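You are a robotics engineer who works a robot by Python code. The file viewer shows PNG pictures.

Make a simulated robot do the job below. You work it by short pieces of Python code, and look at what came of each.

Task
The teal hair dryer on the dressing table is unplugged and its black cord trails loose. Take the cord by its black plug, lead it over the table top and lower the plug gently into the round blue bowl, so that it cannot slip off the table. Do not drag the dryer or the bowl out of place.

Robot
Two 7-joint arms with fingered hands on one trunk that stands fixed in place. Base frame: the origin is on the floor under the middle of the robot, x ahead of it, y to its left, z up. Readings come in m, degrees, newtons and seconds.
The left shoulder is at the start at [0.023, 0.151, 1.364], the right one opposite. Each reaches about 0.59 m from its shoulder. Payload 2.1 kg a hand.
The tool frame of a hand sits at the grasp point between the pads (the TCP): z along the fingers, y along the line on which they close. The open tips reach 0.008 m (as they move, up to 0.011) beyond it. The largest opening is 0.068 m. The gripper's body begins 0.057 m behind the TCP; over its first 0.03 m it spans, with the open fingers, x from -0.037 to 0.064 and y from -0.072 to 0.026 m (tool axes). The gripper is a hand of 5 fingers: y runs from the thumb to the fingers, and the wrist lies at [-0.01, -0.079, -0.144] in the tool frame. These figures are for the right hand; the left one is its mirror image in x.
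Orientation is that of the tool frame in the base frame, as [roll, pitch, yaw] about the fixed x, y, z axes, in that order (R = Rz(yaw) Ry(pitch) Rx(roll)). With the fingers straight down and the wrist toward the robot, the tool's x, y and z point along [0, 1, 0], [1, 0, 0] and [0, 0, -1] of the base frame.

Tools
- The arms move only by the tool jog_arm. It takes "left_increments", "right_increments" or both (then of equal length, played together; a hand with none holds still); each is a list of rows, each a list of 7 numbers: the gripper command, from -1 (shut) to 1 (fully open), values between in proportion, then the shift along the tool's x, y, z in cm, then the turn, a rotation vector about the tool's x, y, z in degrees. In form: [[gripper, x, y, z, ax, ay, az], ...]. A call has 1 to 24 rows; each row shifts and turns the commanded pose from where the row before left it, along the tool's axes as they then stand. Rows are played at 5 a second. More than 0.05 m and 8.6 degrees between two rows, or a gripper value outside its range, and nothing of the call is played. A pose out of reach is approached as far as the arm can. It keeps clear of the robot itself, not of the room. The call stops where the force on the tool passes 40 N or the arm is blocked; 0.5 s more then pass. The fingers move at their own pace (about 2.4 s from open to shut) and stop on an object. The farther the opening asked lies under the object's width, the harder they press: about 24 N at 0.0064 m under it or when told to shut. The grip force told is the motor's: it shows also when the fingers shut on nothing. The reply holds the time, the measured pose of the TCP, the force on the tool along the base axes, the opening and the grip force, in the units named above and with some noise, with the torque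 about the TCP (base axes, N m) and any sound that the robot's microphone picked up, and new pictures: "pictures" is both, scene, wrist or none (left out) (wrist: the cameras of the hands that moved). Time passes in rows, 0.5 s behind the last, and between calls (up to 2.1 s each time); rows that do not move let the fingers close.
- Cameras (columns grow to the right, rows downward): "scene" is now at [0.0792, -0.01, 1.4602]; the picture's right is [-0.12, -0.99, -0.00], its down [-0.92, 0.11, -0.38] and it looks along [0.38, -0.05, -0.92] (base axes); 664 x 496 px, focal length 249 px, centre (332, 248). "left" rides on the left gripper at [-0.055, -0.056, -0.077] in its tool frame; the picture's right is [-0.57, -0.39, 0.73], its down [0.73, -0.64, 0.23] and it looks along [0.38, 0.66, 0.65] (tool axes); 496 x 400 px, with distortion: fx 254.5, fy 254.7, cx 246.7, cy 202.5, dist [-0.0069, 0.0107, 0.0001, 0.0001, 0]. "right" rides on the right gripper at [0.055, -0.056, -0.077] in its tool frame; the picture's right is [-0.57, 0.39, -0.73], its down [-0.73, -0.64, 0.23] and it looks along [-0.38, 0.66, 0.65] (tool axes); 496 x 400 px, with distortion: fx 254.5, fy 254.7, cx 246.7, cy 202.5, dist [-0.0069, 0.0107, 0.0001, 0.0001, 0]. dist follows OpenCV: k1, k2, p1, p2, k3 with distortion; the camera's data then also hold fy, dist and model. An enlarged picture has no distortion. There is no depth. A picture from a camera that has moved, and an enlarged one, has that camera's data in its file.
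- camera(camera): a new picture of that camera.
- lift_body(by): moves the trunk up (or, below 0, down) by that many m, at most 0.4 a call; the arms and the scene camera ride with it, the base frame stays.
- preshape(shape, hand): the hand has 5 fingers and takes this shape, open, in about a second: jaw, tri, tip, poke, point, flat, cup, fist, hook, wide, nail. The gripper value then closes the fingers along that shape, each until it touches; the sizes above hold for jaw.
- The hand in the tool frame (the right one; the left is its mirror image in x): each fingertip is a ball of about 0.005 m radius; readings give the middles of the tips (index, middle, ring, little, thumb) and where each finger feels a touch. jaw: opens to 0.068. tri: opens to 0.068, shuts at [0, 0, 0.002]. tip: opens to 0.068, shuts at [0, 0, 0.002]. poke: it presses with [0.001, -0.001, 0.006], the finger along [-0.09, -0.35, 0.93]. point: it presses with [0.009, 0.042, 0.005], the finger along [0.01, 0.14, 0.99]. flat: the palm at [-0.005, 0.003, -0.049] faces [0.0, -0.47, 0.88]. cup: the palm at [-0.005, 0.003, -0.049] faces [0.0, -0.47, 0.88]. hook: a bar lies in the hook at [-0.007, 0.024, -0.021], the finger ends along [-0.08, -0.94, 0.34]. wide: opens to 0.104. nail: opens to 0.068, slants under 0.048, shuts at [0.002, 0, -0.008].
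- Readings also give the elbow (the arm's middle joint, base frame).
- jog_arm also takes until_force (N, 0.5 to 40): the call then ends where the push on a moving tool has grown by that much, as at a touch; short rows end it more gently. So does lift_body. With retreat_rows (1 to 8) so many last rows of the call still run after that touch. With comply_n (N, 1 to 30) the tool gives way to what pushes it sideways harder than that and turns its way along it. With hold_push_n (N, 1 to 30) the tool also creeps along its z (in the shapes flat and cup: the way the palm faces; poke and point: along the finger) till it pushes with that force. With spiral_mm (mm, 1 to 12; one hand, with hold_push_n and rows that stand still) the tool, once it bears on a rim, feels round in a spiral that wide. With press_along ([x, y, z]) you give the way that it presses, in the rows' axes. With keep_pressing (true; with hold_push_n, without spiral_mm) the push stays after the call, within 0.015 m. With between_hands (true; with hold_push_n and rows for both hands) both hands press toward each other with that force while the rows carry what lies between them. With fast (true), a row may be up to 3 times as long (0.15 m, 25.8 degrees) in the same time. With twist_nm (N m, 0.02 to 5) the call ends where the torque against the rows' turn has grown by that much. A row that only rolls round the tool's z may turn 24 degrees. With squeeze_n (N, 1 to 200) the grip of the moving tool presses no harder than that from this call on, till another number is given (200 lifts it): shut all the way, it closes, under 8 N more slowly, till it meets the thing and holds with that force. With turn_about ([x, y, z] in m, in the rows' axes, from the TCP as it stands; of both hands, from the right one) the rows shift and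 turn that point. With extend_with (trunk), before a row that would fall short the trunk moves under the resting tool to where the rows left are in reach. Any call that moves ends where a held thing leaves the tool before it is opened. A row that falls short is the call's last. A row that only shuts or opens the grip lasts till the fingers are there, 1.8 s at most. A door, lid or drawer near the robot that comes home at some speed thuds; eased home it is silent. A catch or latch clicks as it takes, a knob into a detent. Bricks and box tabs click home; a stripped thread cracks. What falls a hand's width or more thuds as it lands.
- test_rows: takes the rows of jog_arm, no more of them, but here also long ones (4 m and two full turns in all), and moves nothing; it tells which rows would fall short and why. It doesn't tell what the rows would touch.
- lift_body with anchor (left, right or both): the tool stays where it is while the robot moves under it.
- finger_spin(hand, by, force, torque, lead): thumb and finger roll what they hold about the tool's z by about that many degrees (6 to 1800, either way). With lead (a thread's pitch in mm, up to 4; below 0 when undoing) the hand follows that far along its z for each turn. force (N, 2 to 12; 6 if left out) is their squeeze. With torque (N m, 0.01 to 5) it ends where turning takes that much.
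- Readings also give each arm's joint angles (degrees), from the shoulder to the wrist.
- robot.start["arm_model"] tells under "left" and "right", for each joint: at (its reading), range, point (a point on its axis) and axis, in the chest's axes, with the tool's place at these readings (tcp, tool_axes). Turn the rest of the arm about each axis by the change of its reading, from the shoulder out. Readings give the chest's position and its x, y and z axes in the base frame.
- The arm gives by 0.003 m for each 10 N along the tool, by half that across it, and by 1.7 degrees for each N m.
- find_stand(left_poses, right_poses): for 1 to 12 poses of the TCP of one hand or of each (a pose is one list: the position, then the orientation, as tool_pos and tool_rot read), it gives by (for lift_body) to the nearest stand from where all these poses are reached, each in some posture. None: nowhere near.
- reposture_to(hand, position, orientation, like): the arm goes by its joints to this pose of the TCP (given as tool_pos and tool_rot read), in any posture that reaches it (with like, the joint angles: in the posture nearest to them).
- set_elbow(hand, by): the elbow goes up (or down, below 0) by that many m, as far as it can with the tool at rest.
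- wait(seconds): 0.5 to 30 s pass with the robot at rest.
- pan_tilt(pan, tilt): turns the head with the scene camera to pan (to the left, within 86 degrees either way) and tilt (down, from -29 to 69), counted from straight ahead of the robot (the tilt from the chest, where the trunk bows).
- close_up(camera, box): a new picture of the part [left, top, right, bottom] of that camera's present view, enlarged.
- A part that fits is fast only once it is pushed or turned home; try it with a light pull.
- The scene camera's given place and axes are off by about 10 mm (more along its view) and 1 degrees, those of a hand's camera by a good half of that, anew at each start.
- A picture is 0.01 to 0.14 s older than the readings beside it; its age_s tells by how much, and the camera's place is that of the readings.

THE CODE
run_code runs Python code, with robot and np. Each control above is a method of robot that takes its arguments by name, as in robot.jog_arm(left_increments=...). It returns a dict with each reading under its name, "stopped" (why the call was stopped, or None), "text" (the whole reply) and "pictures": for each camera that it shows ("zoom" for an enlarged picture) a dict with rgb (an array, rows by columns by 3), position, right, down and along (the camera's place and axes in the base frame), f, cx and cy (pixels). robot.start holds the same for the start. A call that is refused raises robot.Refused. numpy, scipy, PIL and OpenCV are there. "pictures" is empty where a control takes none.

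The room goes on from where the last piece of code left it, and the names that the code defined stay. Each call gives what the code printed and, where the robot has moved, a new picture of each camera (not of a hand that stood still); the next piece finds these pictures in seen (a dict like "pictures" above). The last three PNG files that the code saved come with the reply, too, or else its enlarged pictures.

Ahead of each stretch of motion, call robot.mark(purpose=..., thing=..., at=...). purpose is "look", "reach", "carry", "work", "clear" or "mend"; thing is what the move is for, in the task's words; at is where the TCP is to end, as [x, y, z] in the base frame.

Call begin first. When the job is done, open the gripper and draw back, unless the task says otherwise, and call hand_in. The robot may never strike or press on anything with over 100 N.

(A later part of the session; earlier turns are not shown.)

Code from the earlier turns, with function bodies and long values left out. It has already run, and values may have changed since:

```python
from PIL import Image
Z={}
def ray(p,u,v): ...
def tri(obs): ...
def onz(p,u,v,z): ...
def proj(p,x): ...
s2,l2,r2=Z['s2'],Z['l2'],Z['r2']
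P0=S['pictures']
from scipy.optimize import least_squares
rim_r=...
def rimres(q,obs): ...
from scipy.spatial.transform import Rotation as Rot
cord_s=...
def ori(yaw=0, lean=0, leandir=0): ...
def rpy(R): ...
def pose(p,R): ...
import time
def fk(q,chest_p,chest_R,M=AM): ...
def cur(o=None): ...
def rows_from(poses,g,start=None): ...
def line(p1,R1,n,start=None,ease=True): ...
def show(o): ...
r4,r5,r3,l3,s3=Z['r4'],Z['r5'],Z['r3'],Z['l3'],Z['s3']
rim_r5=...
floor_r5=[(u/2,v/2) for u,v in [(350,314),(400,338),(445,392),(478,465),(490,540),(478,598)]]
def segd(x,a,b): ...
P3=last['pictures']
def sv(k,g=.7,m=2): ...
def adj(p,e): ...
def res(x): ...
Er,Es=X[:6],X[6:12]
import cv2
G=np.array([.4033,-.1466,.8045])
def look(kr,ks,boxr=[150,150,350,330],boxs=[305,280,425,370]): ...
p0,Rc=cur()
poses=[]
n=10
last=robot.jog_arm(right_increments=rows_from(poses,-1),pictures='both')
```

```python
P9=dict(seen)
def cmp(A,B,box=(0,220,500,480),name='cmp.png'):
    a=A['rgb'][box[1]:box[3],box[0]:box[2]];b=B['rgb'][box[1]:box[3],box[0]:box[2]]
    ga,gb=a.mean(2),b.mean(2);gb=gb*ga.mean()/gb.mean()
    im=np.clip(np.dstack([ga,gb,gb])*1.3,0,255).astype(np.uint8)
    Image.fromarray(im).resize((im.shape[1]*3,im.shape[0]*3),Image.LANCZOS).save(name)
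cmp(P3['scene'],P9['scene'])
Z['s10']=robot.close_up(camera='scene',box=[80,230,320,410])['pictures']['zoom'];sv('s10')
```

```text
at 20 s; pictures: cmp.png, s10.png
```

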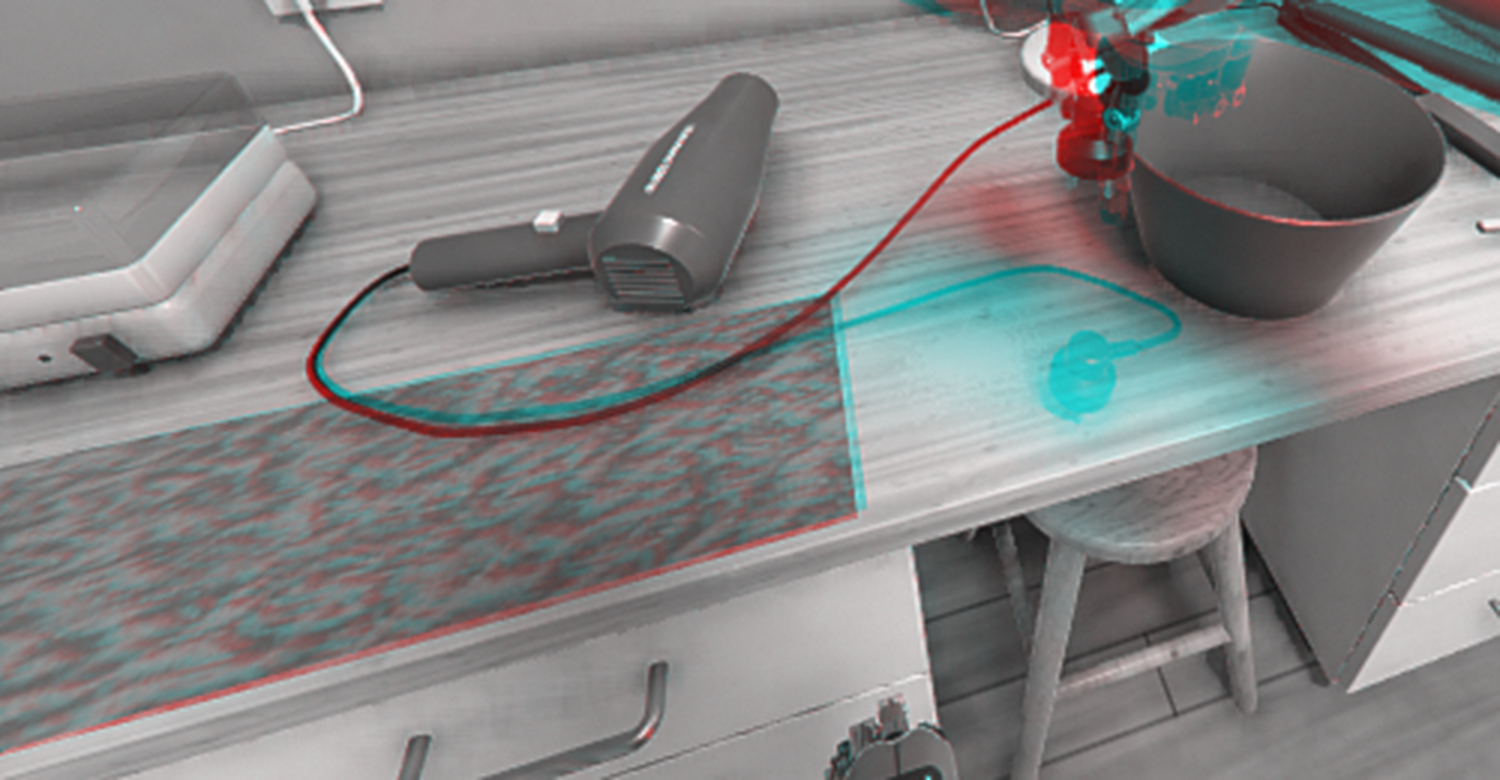

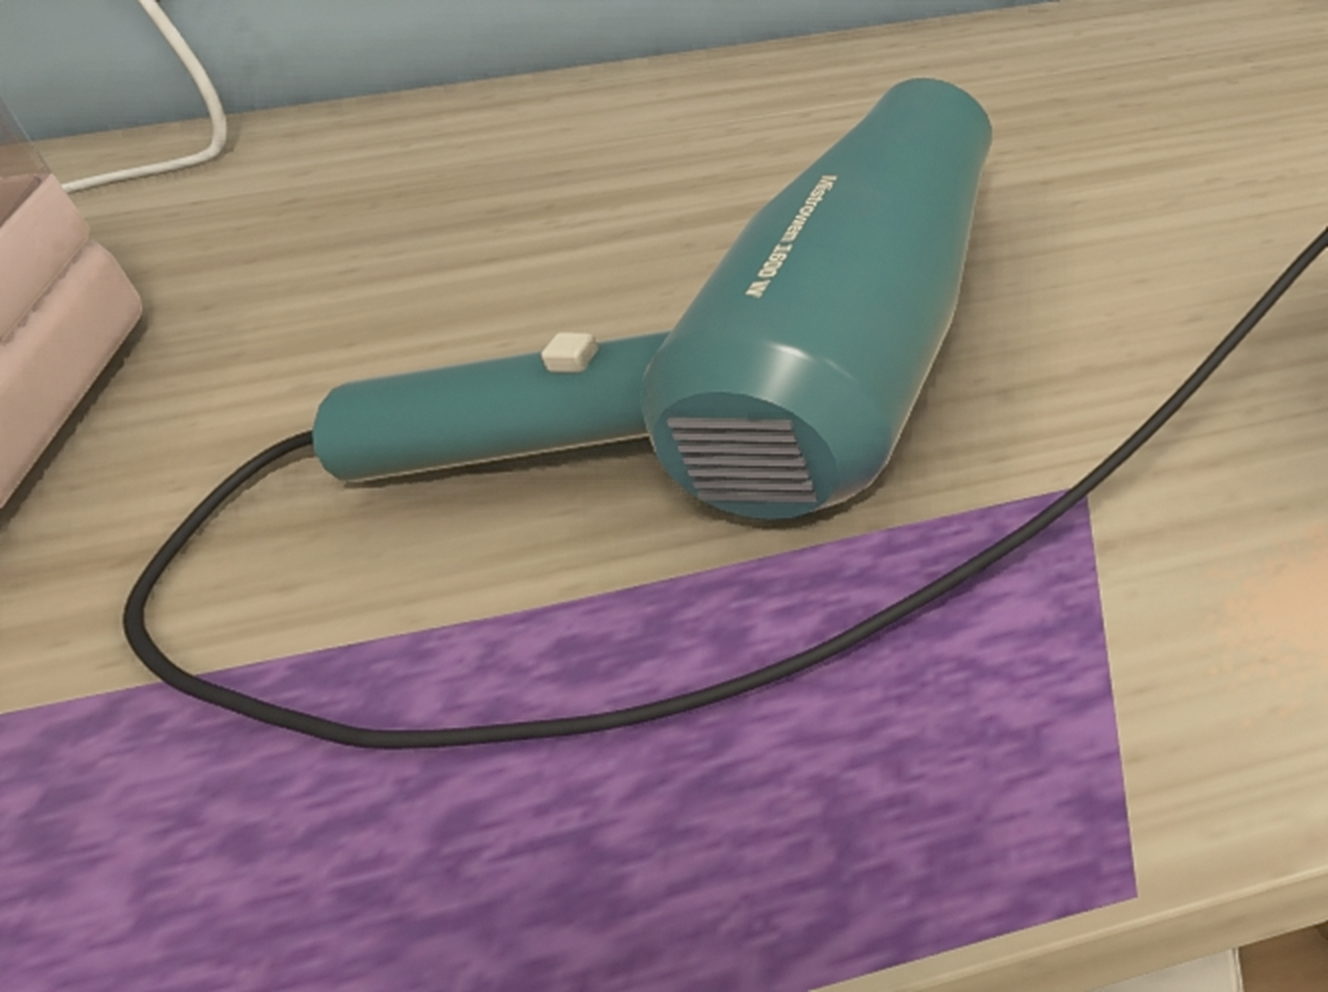

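```python
from scipy.optimize import minimize
from scipy.interpolate import splprep,splev
ZT=.758
sa=adj(s2,Es)
zs=[.775,.771,.765]+[ZT+.003]*10+[.768,.780,.790,.797,.80]
C0=np.array([onz(sa,u,v,z) for (u,v),z in zip(cord_s,zs)])
tck,_=splprep(C0.T,s=1e-5);D=np.array(splev(np.linspace(0,1,600),tck)).T
sl=np.r_[0,np.cumsum(np.linalg.norm(np.diff(D,axis=0),axis=1))];L=sl[-1];N=24
X0=np.array([np.interp(np.linspace(0,L,N+1),sl,D[:,k]) for k in range(3)]).T
Gp=np.array([0.4044,-0.1453,0.8036]);X0=np.vstack([X0,Gp]);E0=np.diff(X0,axis=0);ls=L/N
sc=adj(P3['scene'],Es)
print('L',L,X0[0],X0[-2],'mat',[onz(adj(P0['scene'],Es),u,v,ZT).round(3) for u,v in [(159,220),(153,264)]],'grille',onz(sc,218,323,ZT+.01))
def shape(th):
    Q=Rot.from_rotvec(th).as_matrix();Rs=np.empty((N+2,3,3));Rs[0]=np.eye(3)
    for i in range(N+1):Rs[i+1]=Rs[i]@Q[i]
    return np.vstack([X0[0],X0[0]+np.cumsum(np.einsum('nij,nj->ni',Rs[1:],E0),0)]),Rs
def solve(th,p,yaw,lb,mu=.8,rim=False):
    k=lb**3/ls;xp,_=shape(th);kc=30.;Rt=Rot.from_euler('z',yaw+40,degrees=True).as_matrix()
    for it in range(2):
        x,_=shape(th);Nf=kc*np.maximum(0,ZT+.004-x[:,2])
        def E(v):
            t=v.reshape(-1,3);x,Rs=shape(t);g=np.zeros_like(x)
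            e=.5*k*(t*t).sum()+ls*x[:,2].sum();g[:,2]+=ls
            pen=np.maximum(0,ZT+.004-x[:,2]);e+=.5*kc*(pen**2).sum();g[:,2]-=kc*pen
            d=(x-xp)[:,:2];n=np.sqrt((d*d).sum(1)+4e-7);e+=mu*(Nf*n).sum();g[:,:2]+=mu*(Nf/n)[:,None]*d
            d=x[-1]-p;e+=300*d@d;g[-1]+=600*d
            w=Rot.from_matrix(Rs[-1]@Rt.T).as_rotvec();e+=2*w@w
            cg=np.cumsum(g[::-1],0)[::-1];cm=np.cumsum(np.cross(x,g)[::-1],0)[::-1]
            tq=cm[1:]-np.cross(x[:-1],cg[1:])+4*w
            tl=np.einsum('nji,nj->ni',Rs[:-1],tq);a=np.linalg.norm(t,axis=1)[:,None]+1e-6
            c1=np.cross(t,tl);gr=tl-(1-np.cos(a))/a**2*c1+(a-np.sin(a))/a**3*np.cross(t,c1)
            return e,(gr+k*t).ravel()
        th=minimize(E,th.ravel(),jac=True,method='L-BFGS-B',options=dict(maxiter=400,maxcor=30,ftol=1e-12)).x.reshape(-1,3)
    x,_=shape(th);return th,x,kc*np.maximum(0,ZT+.004-x[:,2]),600*(p-x[-1])
im=cv2.resize(P9['scene']['rgb'][200:420,80:420],None,fx=4,fy=4,interpolation=cv2.INTER_CUBIC);im2=cv2.resize(P9['right']['rgb'],None,fx=2,fy=2)
ST={};t0=time.time()
for lb,col in [(.07,(255,0,0)),(.11,(255,255,0)),(.16,(0,255,0)),(.22,(0,255,255))]:
    th=np.zeros((N+1,3))
    for e in np.linspace(0,1,7):
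        th,x,Nf,F=solve(th,Gp+np.array([.028*e**2,-.006*e**3,.136*e]),-40+58*e**1.3,lb)
    ST[lb]=th;print(lb,F.round(2),time.time()-t0)
    cv2.polylines(im,[np.array([(proj(adj(P9['scene'],Es),q)-[80,200])*4 for q in x]).astype(np.int32)],False,col,1)
    cv2.polylines(im2,[np.array([proj(adj(P9['right'],Er),q)*2 for q in x]).astype(np.int32)],False,col,1)
Image.fromarray(im).save('sim.png');Image.fromarray(im2).save('sim2.png')
```

```text
L 0.7123024515327208 [0.61177195 0.24909755 0.77523185] [ 0.40287926 -0.17577521  0.8000402 ] mat [array([0.528, 0.479, 0.758]), array([0.381, 0.479, 0.758])] grille [0.53705913 0.09482473 0.768     ]
0.07 [-0.01 -0.01  0.28] 0.8798928260803223
0.11 [-0.03  0.04  0.3 ] 1.2987773418426514
0.16 [-0.07  0.18  0.29] 1.615549087524414
0.22 [-0.1   0.32  0.32] 1.8281078338623047
at 20 s; pictures: sim.png, sim2.png
```

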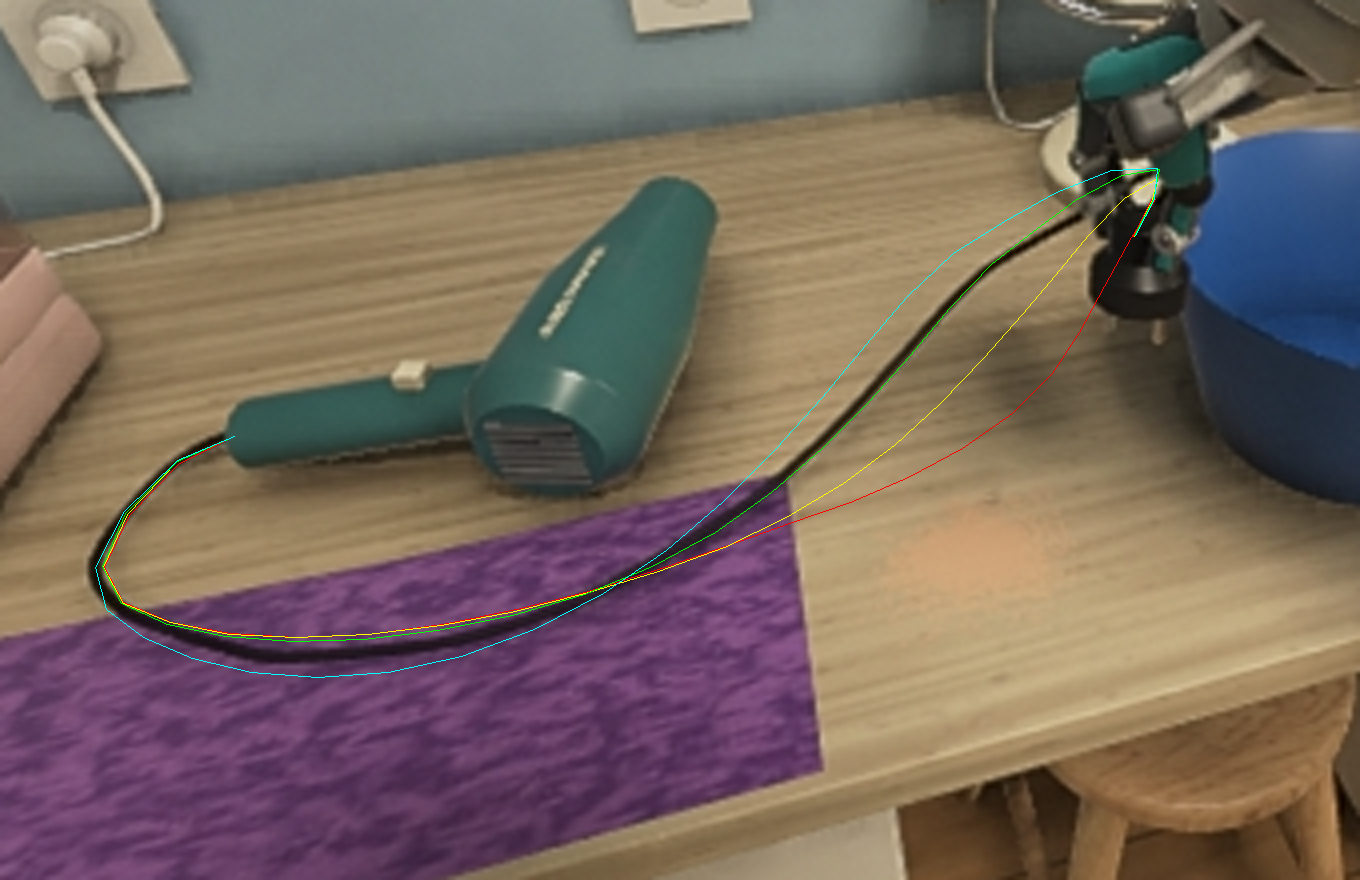

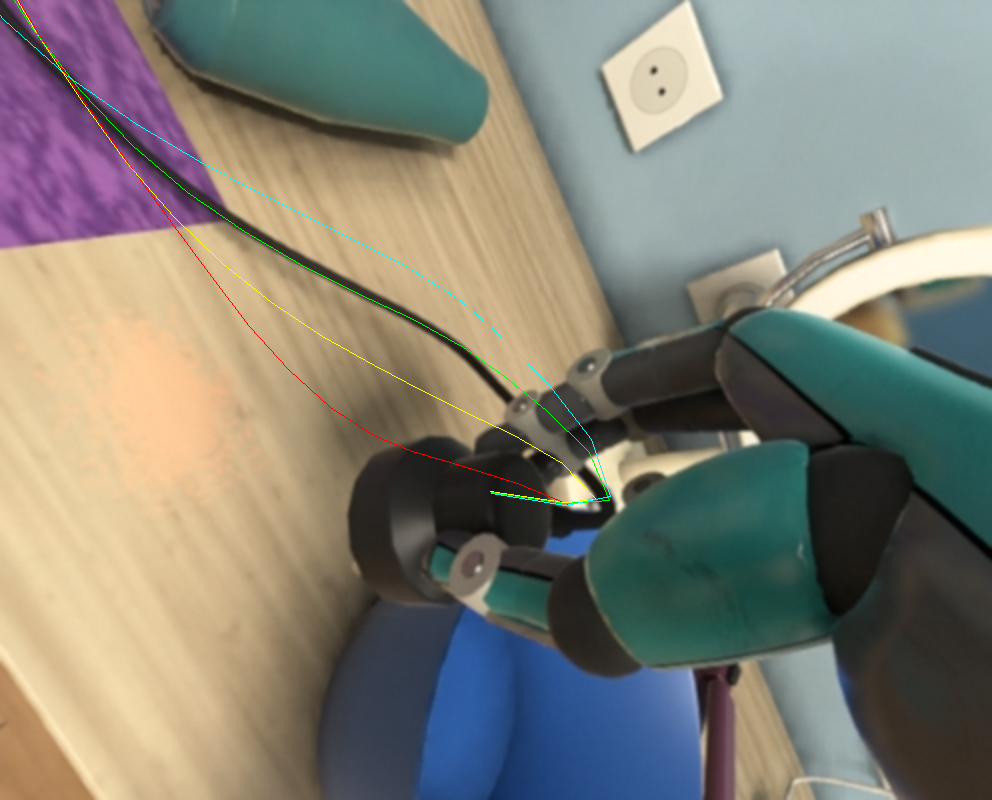

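```python
BC=np.array([.4923,-.3005]);M=6
W=np.zeros(((N)*M,N+2))
for i in range(N):
    for j in range(M): W[i*M+j,i]=1-j/M;W[i*M+j,i+1]=j/M
wa,wb=np.array([.070,.760]),np.array([.098,.868])
def bowl(x):
    y=W@x;d=y[:,:2]-BC;r_=np.linalg.norm(d,axis=1);q=np.c_[r_,y[:,2]]
    t=np.clip((q-wa)@(wb-wa)/((wb-wa)@(wb-wa)),0,1);v=q-wa-t[:,None]*(wb-wa);n=np.linalg.norm(v,axis=1)+1e-9
    pen=np.maximum(0,.007-n);kb=400.
    gq=-kb*(pen/n)[:,None]*v;gy=np.c_[gq[:,:1]*d/r_[:,None],gq[:,1]]
    return .5*kb*(pen**2).sum(),W.T@gy
def solve(th,p,Rh,lb,mu=.6):
    k=lb**3/ls;xp,_=shape(th);kc=30.;Rt=Rh@ori(-40).T
    for it in range(2):
        x,_=shape(th);Nf=kc*np.maximum(0,ZT+.004-x[:,2])
        def E(v):
            t=v.reshape(-1,3)*.01;x,Rs=shape(t);e,g=bowl(x)
            e+=.5*k*(t*t).sum()+ls*x[:,2].sum();g[:,2]+=ls
            pen=np.maximum(0,ZT+.004-x[:,2]);e+=.5*kc*(pen**2).sum();g[:,2]-=kc*pen
            d=x-[.585,.1,.795];n=np.linalg.norm(d,axis=1);pen=np.maximum(0,.048-n);e+=100*(pen**2).sum();g-=200*(pen/n)[:,None]*d
            d=(x-xp)[:,:2];n=np.sqrt((d*d).sum(1)+1e-7);e+=mu*(Nf*n).sum();g[:,:2]+=mu*(Nf/n)[:,None]*d
            d=x[-1]-p;e+=600*d@d;g[-1]+=1200*d
            w=Rot.from_matrix(Rs[-1]@Rt.T).as_rotvec();e+=2*w@w
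            cg=np.cumsum(g[::-1],0)[::-1];cm=np.cumsum(np.cross(x,g)[::-1],0)[::-1]
            tq=cm[1:]-np.cross(x[:-1],cg[1:])+4*w
            tl=np.einsum('nji,nj->ni',Rs[:-1],tq);a=np.linalg.norm(t,axis=1)[:,None]+1e-6
            c1=np.cross(t,tl);gr=tl-(1-np.cos(a))/a**2*c1+(a-np.sin(a))/a**3*np.cross(t,c1)
            return e,(gr+k*t).ravel()*.01
        th=minimize(E,th.ravel()*100,jac=True,method='L-BFGS-B',options=dict(maxiter=400,maxcor=30,ftol=1e-13,gtol=1e-8)).x.reshape(-1,3)*.01
    x,_=shape(th);return th,x,kc*np.maximum(0,ZT+.004-x[:,2]),1200*(p-x[-1]),xp
def simpath(wps,lb=.17):
    th=ST[.16].copy();st=cur();th,*_=solve(th,*st,lb);drag=np.zeros(2);out=[]
    for p,Rh in wps:
        n=int(np.linalg.norm(np.array(p)-st[0])/.004)+1
        for pp,RR in line(p,Rh,n,start=st,ease=False):
            th,x,Nf,F,xp=solve(th,pp,RR,lb)
            on=Nf*(x[:,0]<.525+drag[0])*(x[:,1]>-.015+drag[1])
            if on.sum()>.03: drag+=(on@(x-xp)[:,:2])/on.sum()
        st=(np.array(p),Rh);out.append(x)
        print(p,'drag',drag.round(3),'load',on.sum().round(2),'F',F.round(2),'bowlF',bowl(x)[1].sum(0).round(2),'node8',x[8].round(3))
    return out,th
A,thA=simpath([([.50,-.268,.935],ori(25)),([.50,-.268,.87],ori(25)),([.50,-.268,.84],ori(25)),([.50,-.268,.808],ori(25))]);print()
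B,thB=simpath([([.44,-.165,1.04],ori(20)),([.47,-.22,1.04],ori(20)),([.50,-.268,.96],ori(25)),([.50,-.268,.87],ori(25)),([.50,-.268,.808],ori(25))])
print(A[-1].round(3))
```

```text
[0.5, -0.268, 0.935] drag [ 0.017 -0.046] load 0.05 F [-0.02 -0.7   0.61] bowlF [0. 0. 0.] node8 [0.53  0.117 0.773]
[0.5, -0.268, 0.87] drag [ 0.016 -0.042] load 0.22 F [-0.17 -0.54 -0.91] bowlF [-0.16 -0.1  -1.41] node8 [0.528 0.12  0.762]
[0.5, -0.268, 0.84] drag [ 0.016 -0.042] load 0.2 F [ 0.82 -0.03 -1.35] bowlF [ 0.84  0.59 -1.9 ] node8 [0.527 0.12  0.765]
[0.5, -0.268, 0.808] drag [ 0.02  -0.053] load 0.1 F [ 0.96  0.19 -1.17] bowlF [ 1.04  1.21 -1.87] node8 [0.532 0.109 0.774]

[0.44, -0.165, 1.04] drag [ 0.001 -0.009] load 0.0 F [-0.05 -0.22  0.57] bowlF [0. 0. 0.] node8 [0.493 0.152 0.781]
[0.47, -0.22, 1.04] drag [ 0.001 -0.009] load 0.0 F [-0.06 -0.62  0.77] bowlF [0. 0. 0.] node8 [0.522 0.124 0.8  ]
[0.5, -0.268, 0.96] drag [ 0.001 -0.009] load 0.0 F [-0.02 -0.78  0.68] bowlF [0. 0. 0.] node8 [0.533 0.113 0.781]
[0.5, -0.268, 0.87] drag [ 0.001 -0.009] load 0.0 F [-0.17 -0.54 -0.91] bowlF [-0.16 -0.1  -1.41] node8 [0.528 0.12  0.762]
[0.5, -0.268, 0.808] drag [ 0.001 -0.009] load 0.0 F [ 0.96  0.19 -1.17] bowlF [ 1.04  1.21 -1.87] node8 [0.532 0.109 0.774]
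[[ 0.612  0.249  0.775]
 [ 0.601  0.274  0.767]
 [ 0.573  0.272  0.761]
 [ 0.55   0.254  0.758]
 [ 0.54   0.226  0.759]
 [ 0.536  0.197  0.762]
 [ 0.534  0.168  0.765]
 [ 0.533  0.138  0.769]
 [ 0.532  0.109  0.774]
 [ 0.532  0.08   0.78 ]
 [ 0.532  0.051  0.787]
 [ 0.532  0.022  0.795]
 [ 0.532 -0.006  0.804]
 [ 0.532 -0.034  0.814]
 [ 0.533 -0.061  0.825]
 [ 0.533 -0.088  0.837]
 [ 0.534 -0.115  0.85 ]
 [ 0.537 -0.142  0.862]
 [ 0.542 -0.169  0.874]
 [ 0.547 -0.197  0.88 ]
 [ 0.552 -0.225  0.872]
 [ 0.559 -0.249  0.856]
 [ 0.563 -0.271  0.836]
 [ 0.552 -0.288  0.816]
 [ 0.526 -0.282  0.806]
 [ 0.499 -0.268  0.809]]
at 20 s; pictures: none, as the robot has not moved
```

```python
an=np.linspace(0,2*np.pi,8,endpoint=False)
PP=np.array([[.0095,.004,-.045],[-.0095,.004,-.045]]+[[r_*np.cos(a),r_*np.sin(a),z] for r_,z in [(.018,-.026),(.018,-.014),(.011,.006)] for a in an]);COM=np.array([0,.001,-.014])
def release(th,lb,mw,mu=.3):
    k=lb**3/ls;kc=30.
    for it in range(40):
        xp,_=shape(th)
        def E(v):
            t=v.reshape(-1,3)*.01;x,Rs=shape(t);e,g=bowl(x)
            e+=.5*k*(t*t).sum()+ls*x[:,2].sum();g[:,2]+=ls
            pen=np.maximum(0,ZT+.004-x[:,2]);e+=.5*kc*(pen**2).sum();g[:,2]-=kc*pen
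            d=x-xp;c=40*.85**it;e+=c*(d*d).sum();g+=2*c*d
            o=PP@Rs[-1].T;y=x[-1]+o;gy=np.zeros_like(y)
            pen=np.maximum(0,.762-y[:,2]);e+=200*(pen**2).sum();gy[:,2]-=400*pen
            d=y[:,:2]-BC;r_=np.linalg.norm(d,axis=1);pen=np.maximum(0,r_-.068-.26*(y[:,2]-.76));e+=200*(pen**2).sum();gy[:,:2]+=400*(pen/r_)[:,None]*d;gy[:,2]-=400*pen*.26
            oc=Rs[-1]@COM;e+=mw*(x[-1,2]+oc[2]);g[-1]+=gy.sum(0)+[0,0,mw];w=np.cross(o,gy).sum(0)+np.cross(oc,[0,0,mw])
            cg=np.cumsum(g[::-1],0)[::-1];cm=np.cumsum(np.cross(x,g)[::-1],0)[::-1]
            tq=cm[1:]-np.cross(x[:-1],cg[1:])+w
            tl=np.einsum('nji,nj->ni',Rs[:-1],tq);a=np.linalg.norm(t,axis=1)[:,None]+1e-6
            c1=np.cross(t,tl);gr=tl-(1-np.cos(a))/a**2*c1+(a-np.sin(a))/a**3*np.cross(t,c1)
            return e,(gr+k*t).ravel()*.01
        th=minimize(E,th.ravel()*100,jac=True,method='L-BFGS-B',options=dict(maxiter=200,maxcor=30,ftol=1e-13,gtol=1e-8)).x.reshape(-1,3)*.01
    x,Rs=shape(th);print(mw,'com',(x[-1]+Rs[-1]@COM).round(3),'axis',Rs[-1][:,2].round(2),'relief',(-Rs[-1][:,1]).round(2),'node8',x[8].round(3))
for mw in [.3,.6,1.,1.6]: release(thB,.17,mw)
from scipy.interpolate import CubicSpline
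def spl(wp,yaws,n):
    wp=np.array(wp);u=np.r_[0,np.cumsum(np.linalg.norm(np.diff(wp,axis=0),axis=1))];cs=CubicSpline(u,wp,bc_type='natural');out=[]
    for i in range(1,n+1):
        t=i/n;e=(.4*t+.6*(3*t*t-2*t**3))*u[-1];out.append((cs(e),ori(np.interp(e,u,yaws))))
    return out
arc=spl([cur()[0],[.438,-.163,1.02],[.465,-.215,1.03],[.492,-.26,.965],[.498,-.268,.91]],[18,18,18,22,25],14)
print(np.array([a[0] for a in arc]).round(3))
print(robot.test_rows(right_increments=rows_from(arc+[(np.array([.50,-.27,.805]),ori(27))],-1))['text'])
```

```text
0.3 com [ 0.496 -0.239  0.8  ] axis [-0.95  0.23  0.22] relief [ 0.14 -0.33  0.93] node8 [0.509 0.139 0.76 ]
0.6 com [ 0.49  -0.245  0.778] axis [-0.99  0.11 -0.02] relief [-0.07 -0.47  0.88] node8 [0.518 0.126 0.762]
1.0 com [ 0.49  -0.245  0.777] axis [-0.99  0.11 -0.06] relief [-0.1  -0.45  0.89] node8 [0.518 0.126 0.762]
1.6 com [ 0.491 -0.245  0.776] axis [-0.99  0.12 -0.11] relief [-0.15 -0.45  0.88] node8 [0.518 0.125 0.762]
[[ 0.432 -0.151  0.952]
 [ 0.432 -0.15   0.969]
 [ 0.432 -0.15   0.989]
 [ 0.434 -0.155  1.009]
 [ 0.441 -0.169  1.025]
 [ 0.452 -0.19   1.032]
 [ 0.465 -0.215  1.03 ]
 [ 0.476 -0.234  1.017]
 [ 0.484 -0.248  0.997]
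 [ 0.49  -0.257  0.974]
 [ 0.494 -0.263  0.953]
 [ 0.496 -0.265  0.935]
 [ 0.497 -0.267  0.92 ]
 [ 0.498 -0.268  0.91 ]]
every row is in reach
right fingertips at the last pose, as now bent (base frame): [[0.509, -0.262, 0.801], [0.515, -0.272, 0.802], [0.506, -0.287, 0.847], [0.508, -0.294, 0.85], [0.487, -0.277, 0.802]]
at 20 s; pictures: scene
```

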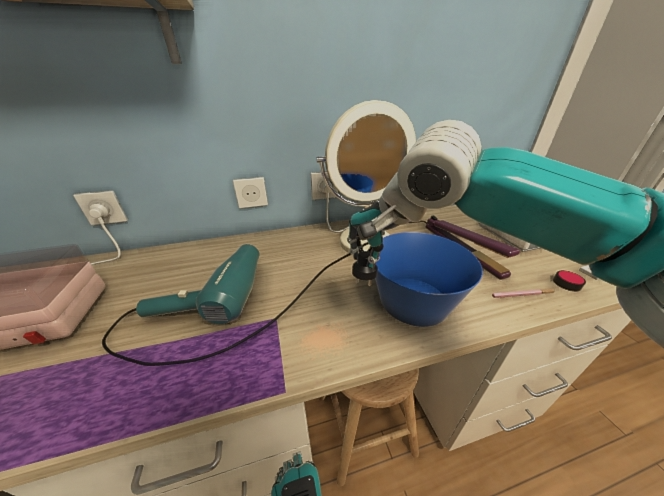

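```python
m=tri([(P0['scene'],404,66),(P9['scene'],371,152)]);print('mirror',m)
assert m[0][0]>.63
robot.mark(purpose='carry',thing='black plug',at=[.50,-.27,.808])
arc=spl([cur()[0],[.440,-.165,1.02],[.465,-.215,1.03],[.492,-.26,.965],[.498,-.268,.91]],[18,18,18,22,26],16)
last=robot.jog_arm(right_increments=rows_from(arc,-1),pictures='both');show(last)
P10=last['pictures']
cmp(P3['scene'],P10['scene'])
look('r11','s11',boxr=[60,80,380,340],boxs=[280,190,520,370])
```

```text
mirror (array([ 0.7692, -0.2937,  1.02  ]), [0.0011, 0.0011])
stopped None
time_s 24.2
right_tool_pos [0.4979, -0.2681, 0.9103]
right_tool_rot [179.9, 0.2, 116.2]
right_contact_force [1.0, 0.2, -0.5]
right_gripper_width 0.0141
right_gripper_force 13.9
right_fingertips [[0.0078, 0.0102, 0.0025], [-0.0045, 0.0116, 0.0016], [-0.018, -0.0033, -0.0423], [-0.0231, -0.0035, -0.0459], [0.001, -0.015, 0.0013]]
right_joint angles [100.2, 42.1, -73.5, 41.8, 94.6, -69.8, -29.1]
right_elbow [0.2293, -0.2809, 1.0176]
chest position [0.0369, -0.0011, 1.0039]
chest axes [[0.9895, 0.0003, -0.1442], [0.0, 1.0, 0.0017], [0.1442, -0.0017, 0.9895]]
left_tool_pos [0.2528, -0.0267, 0.7253]
right_touch [[0.0062, 0.0083, 0.0026], [-0.0053, 0.0101, 0.0015], None, None, [0.0015, -0.0133, 0.0023]]
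at 24 s; pictures: scene, right, cmp.png, r11.png, s11.png
```

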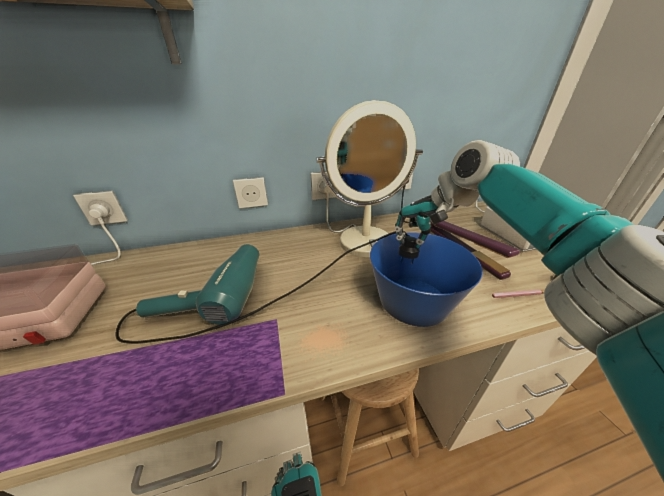

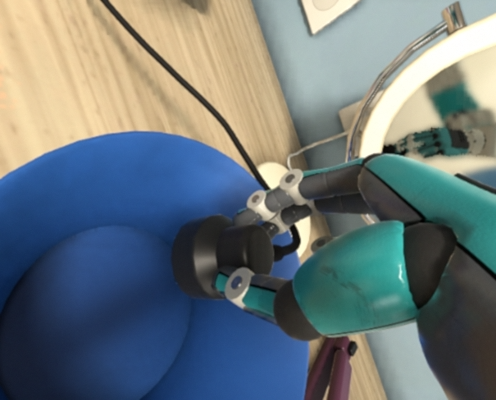

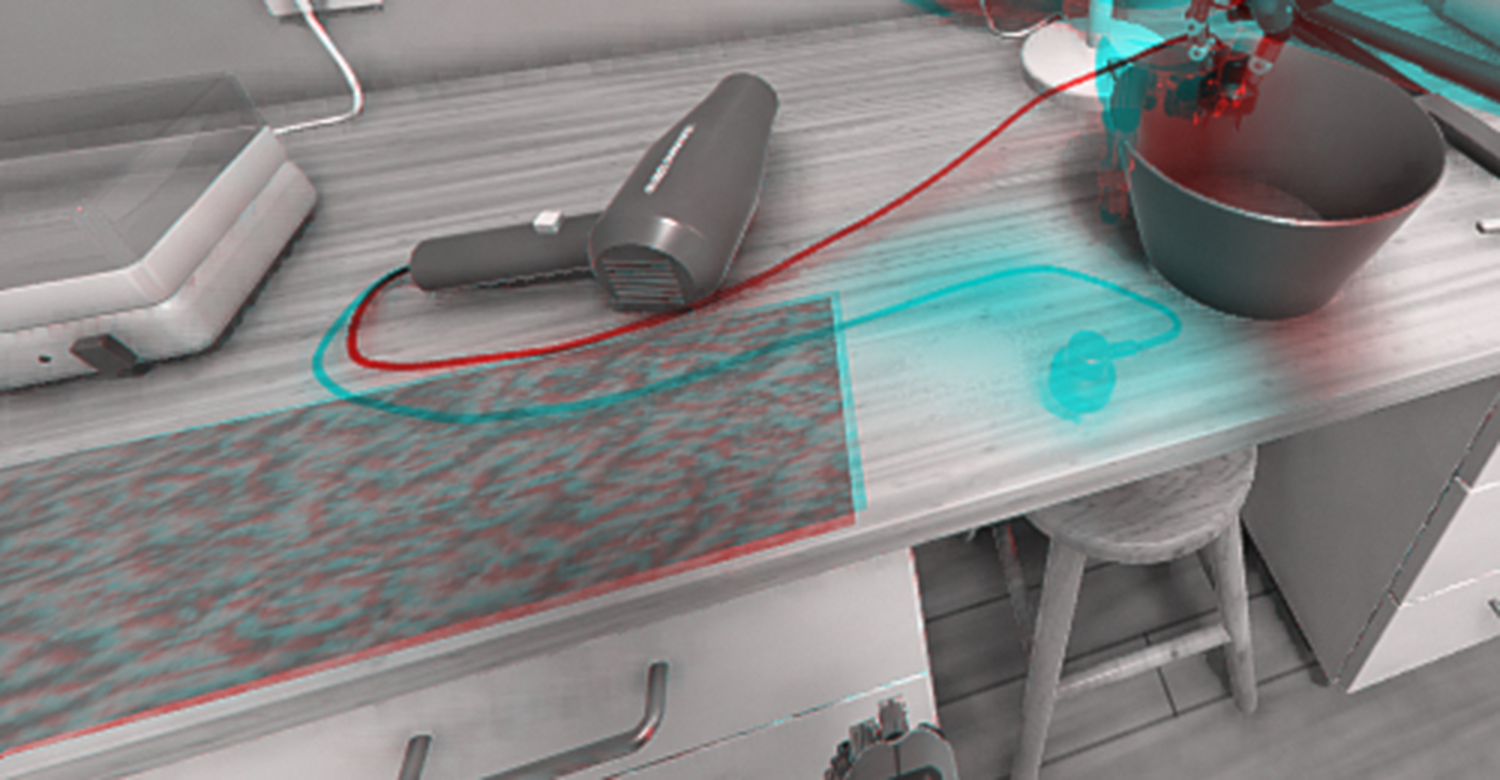

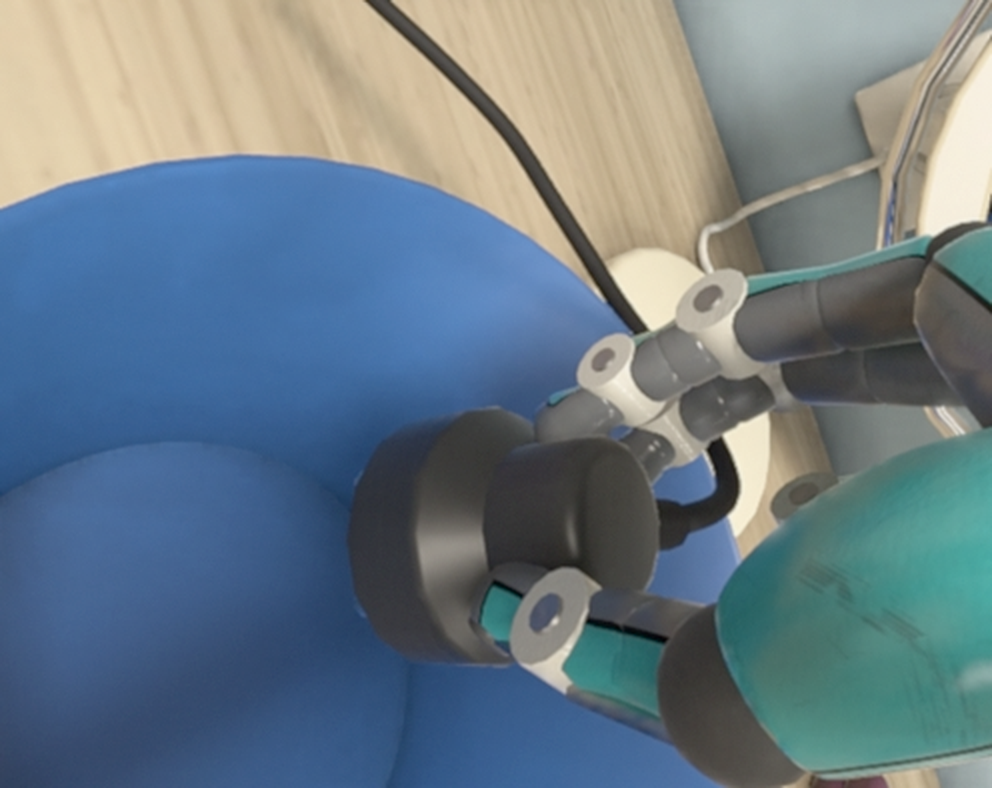

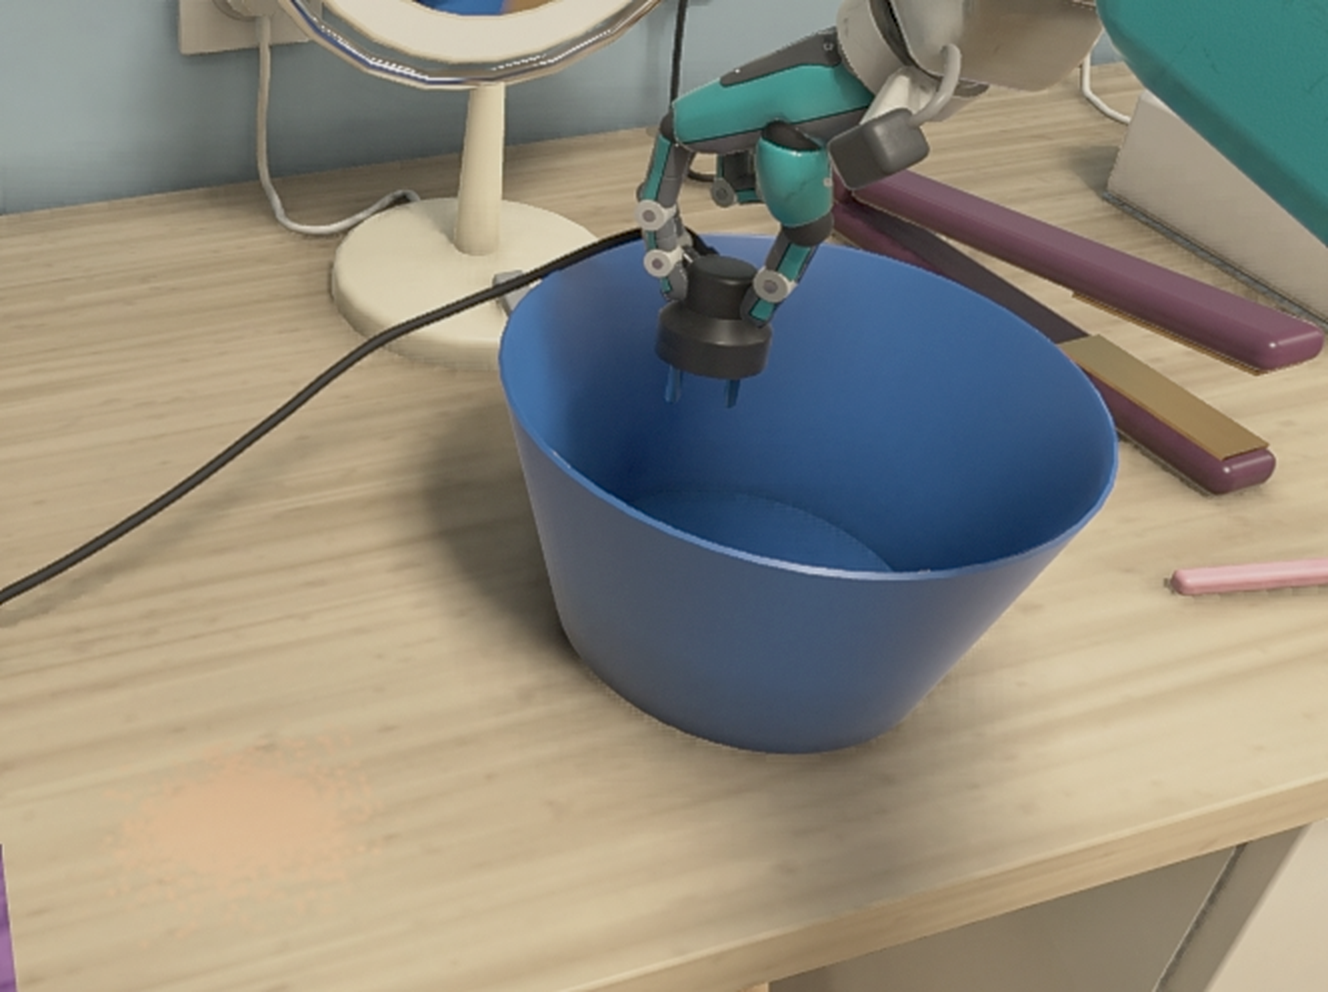

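```python
ra=adj(P10['right'],Er)
rim10=[(2,179),(50,154),(100,136),(140,131),(180,137),(220,154),(250,174),(307,360),(306,395)]
fl10=[(112,225),(75,233),(40,260),(12,293),(150,232),(190,305),(183,345),(160,380)]
f=least_squares(rimres,[.49,-.3,.87,.09],args=([(ra,rim10),(adj(r5,Er),rim_r5),(adj(r2,Er),rim_r)],));print('rim',f.x.round(4),np.abs(f.fun).max())
f=least_squares(rimres,[.49,-.3,.76,.07],args=([(ra,fl10),(adj(r5,Er),floor_r5)],));print('floor',f.x.round(4),np.abs(f.fun).max())
last=robot.jog_arm(right_increments=rows_from(line([.501,-.270,.835],ori(28),8),-1),until_force=4,pictures='both');show(last)
P11=last['pictures']
cmp(P3['scene'],P11['scene'])
look('r12','s12',boxr=[60,80,380,340],boxs=[320,210,520,360])
```

```text
rim [ 0.4915 -0.2996  0.8708  0.0991] 0.0027048671385641043
floor [ 0.4914 -0.299   0.7639  0.0669] 0.0014790432840958712
stopped None
time_s 27.7
right_tool_pos [0.5009, -0.2693, 0.8335]
right_tool_rot [179.6, 0.1, 117.9]
right_contact_force [-0.9, 0.0, 0.3]
right_gripper_width 0.0134
right_gripper_force 14.4
right_fingertips [[0.0078, 0.0102, 0.0025], [-0.0053, 0.0107, 0.0016], [-0.018, -0.0033, -0.0423], [-0.0231, -0.0035, -0.0459], [0.0018, -0.0169, 0.0015]]
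right_joint angles [88.3, 40.2, -70.2, 37.1, 96.5, -60.9, -38.0]
right_elbow [0.2318, -0.2736, 0.9779]
chest position [0.0368, -0.0009, 1.0039]
chest axes [[0.9896, 0.0002, -0.144], [0.0, 1.0, 0.0015], [0.144, -0.0015, 0.9896]]
left_tool_pos [0.2528, -0.0266, 0.7253]
right_touch [[0.0054, 0.0078, 0.0026], [-0.0033, 0.0089, 0.0027], None, None, [0.0012, -0.0142, 0.002]]
at 28 s; pictures: scene, right, cmp.png, r12.png, s12.png
```

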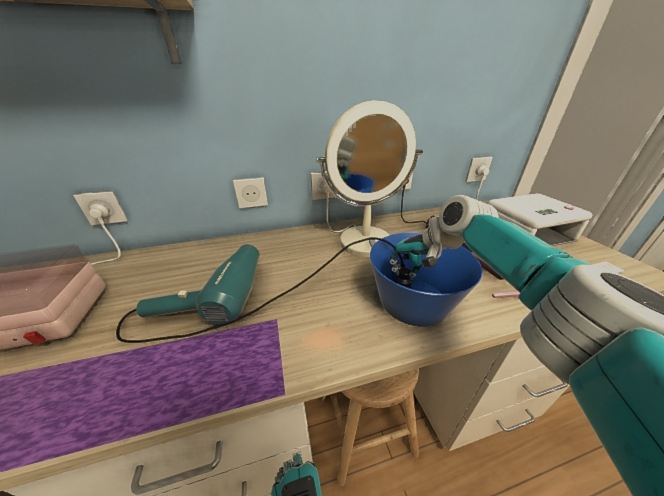

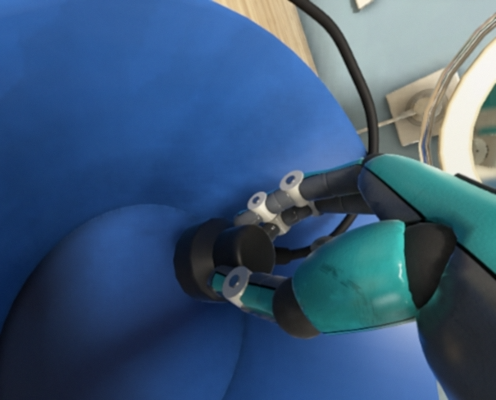

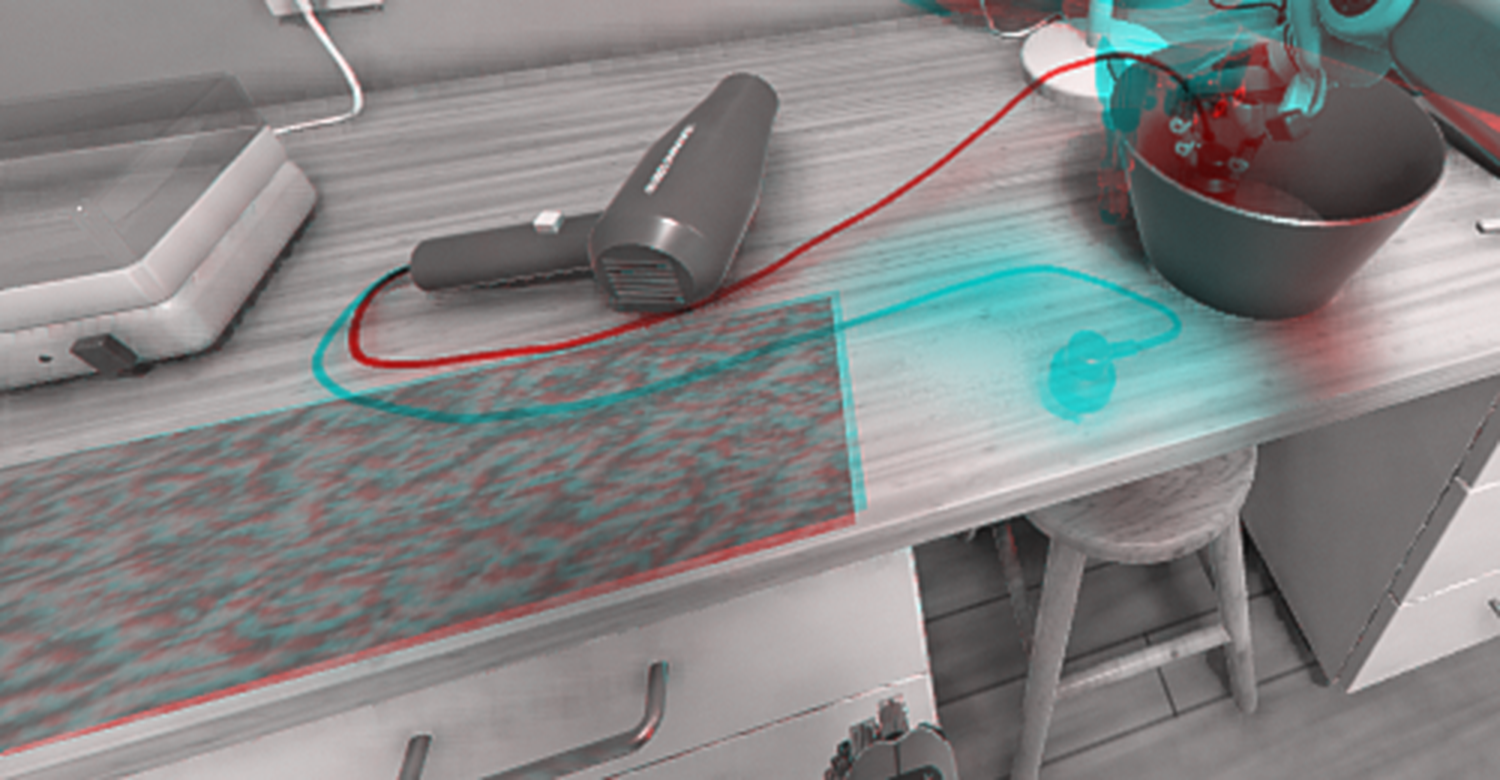

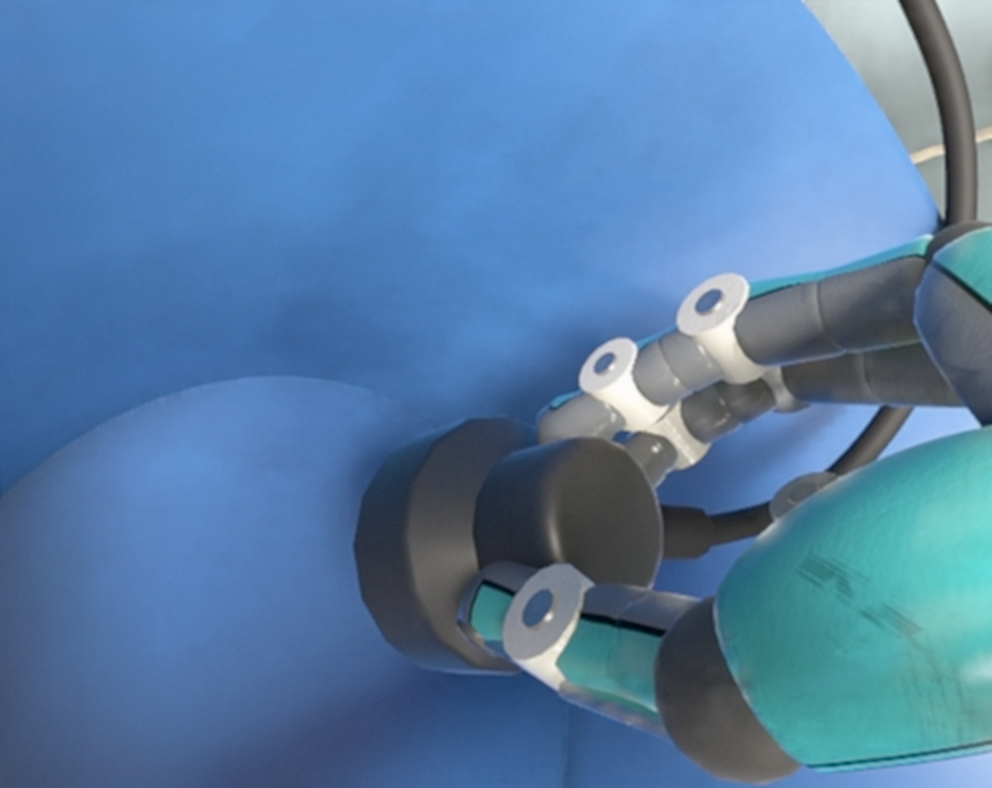

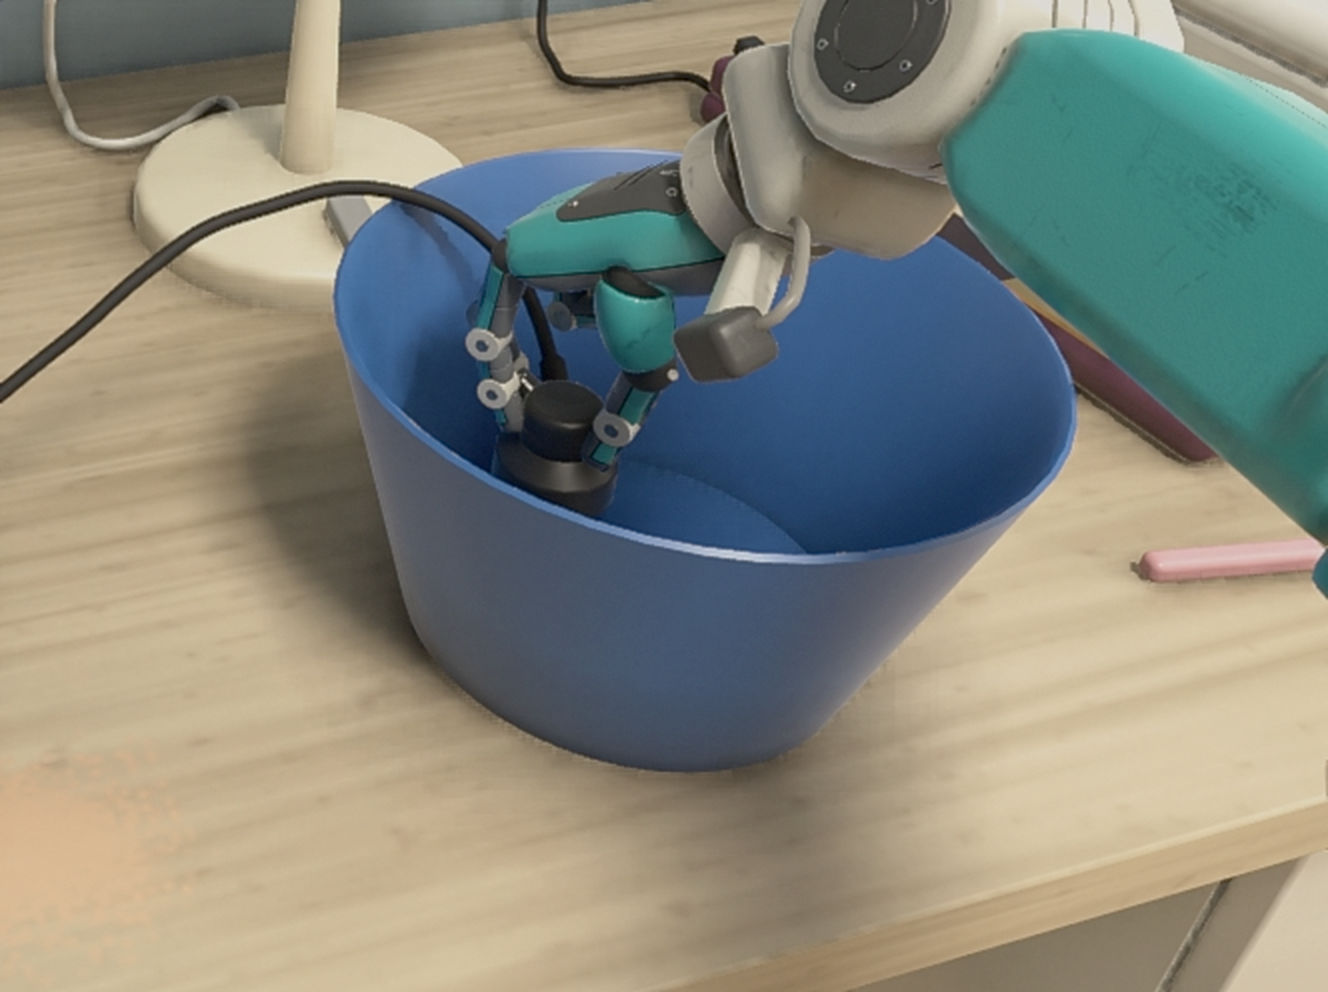

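```python
last=robot.jog_arm(right_increments=rows_from(line([.501,-.266,.8055],ori(28),8),-1),until_force=2.5,pictures='both');show(last)
P12=last['pictures']
cmp(P3['scene'],P12['scene'])
look('r13','s13',boxr=[60,130,360,370],boxs=[320,210,520,360])
```

```text
stopped stopped in row 8 (right hand): the force on the tool changed by as much as was asked; the commanded pose now lies on the row's line, as far along as the tool got
time_s 30.0
right_tool_pos [0.5006, -0.2664, 0.8082]
right_tool_rot [-179.6, 0.1, 118.0]
right_contact_force [0.6, -0.4, 0.9]
right_gripper_width 0.0135
right_gripper_force 13.9
right_fingertips [[0.0059, 0.0101, 0.002], [-0.0053, 0.0107, 0.0016], [-0.018, -0.0033, -0.0423], [-0.0231, -0.0035, -0.0459], [0.001, -0.016, 0.0022]]
right_joint angles [84.9, 38.0, -69.3, 33.9, 96.6, -58.4, -40.6]
right_elbow [0.2366, -0.2664, 0.9684]
chest position [0.0367, -0.0007, 1.0039]
chest axes [[0.9896, 0.0002, -0.1439], [0.0, 1.0, 0.0014], [0.1439, -0.0014, 0.9896]]
left_tool_pos [0.253, -0.0266, 0.7253]
right_touch [[0.0049, 0.0088, 0.002], [-0.0045, 0.0094, 0.0038], None, None, [0.0009, -0.014, 0.002]]
at 30 s; pictures: scene, right, cmp.png, r13.png, s13.png
```

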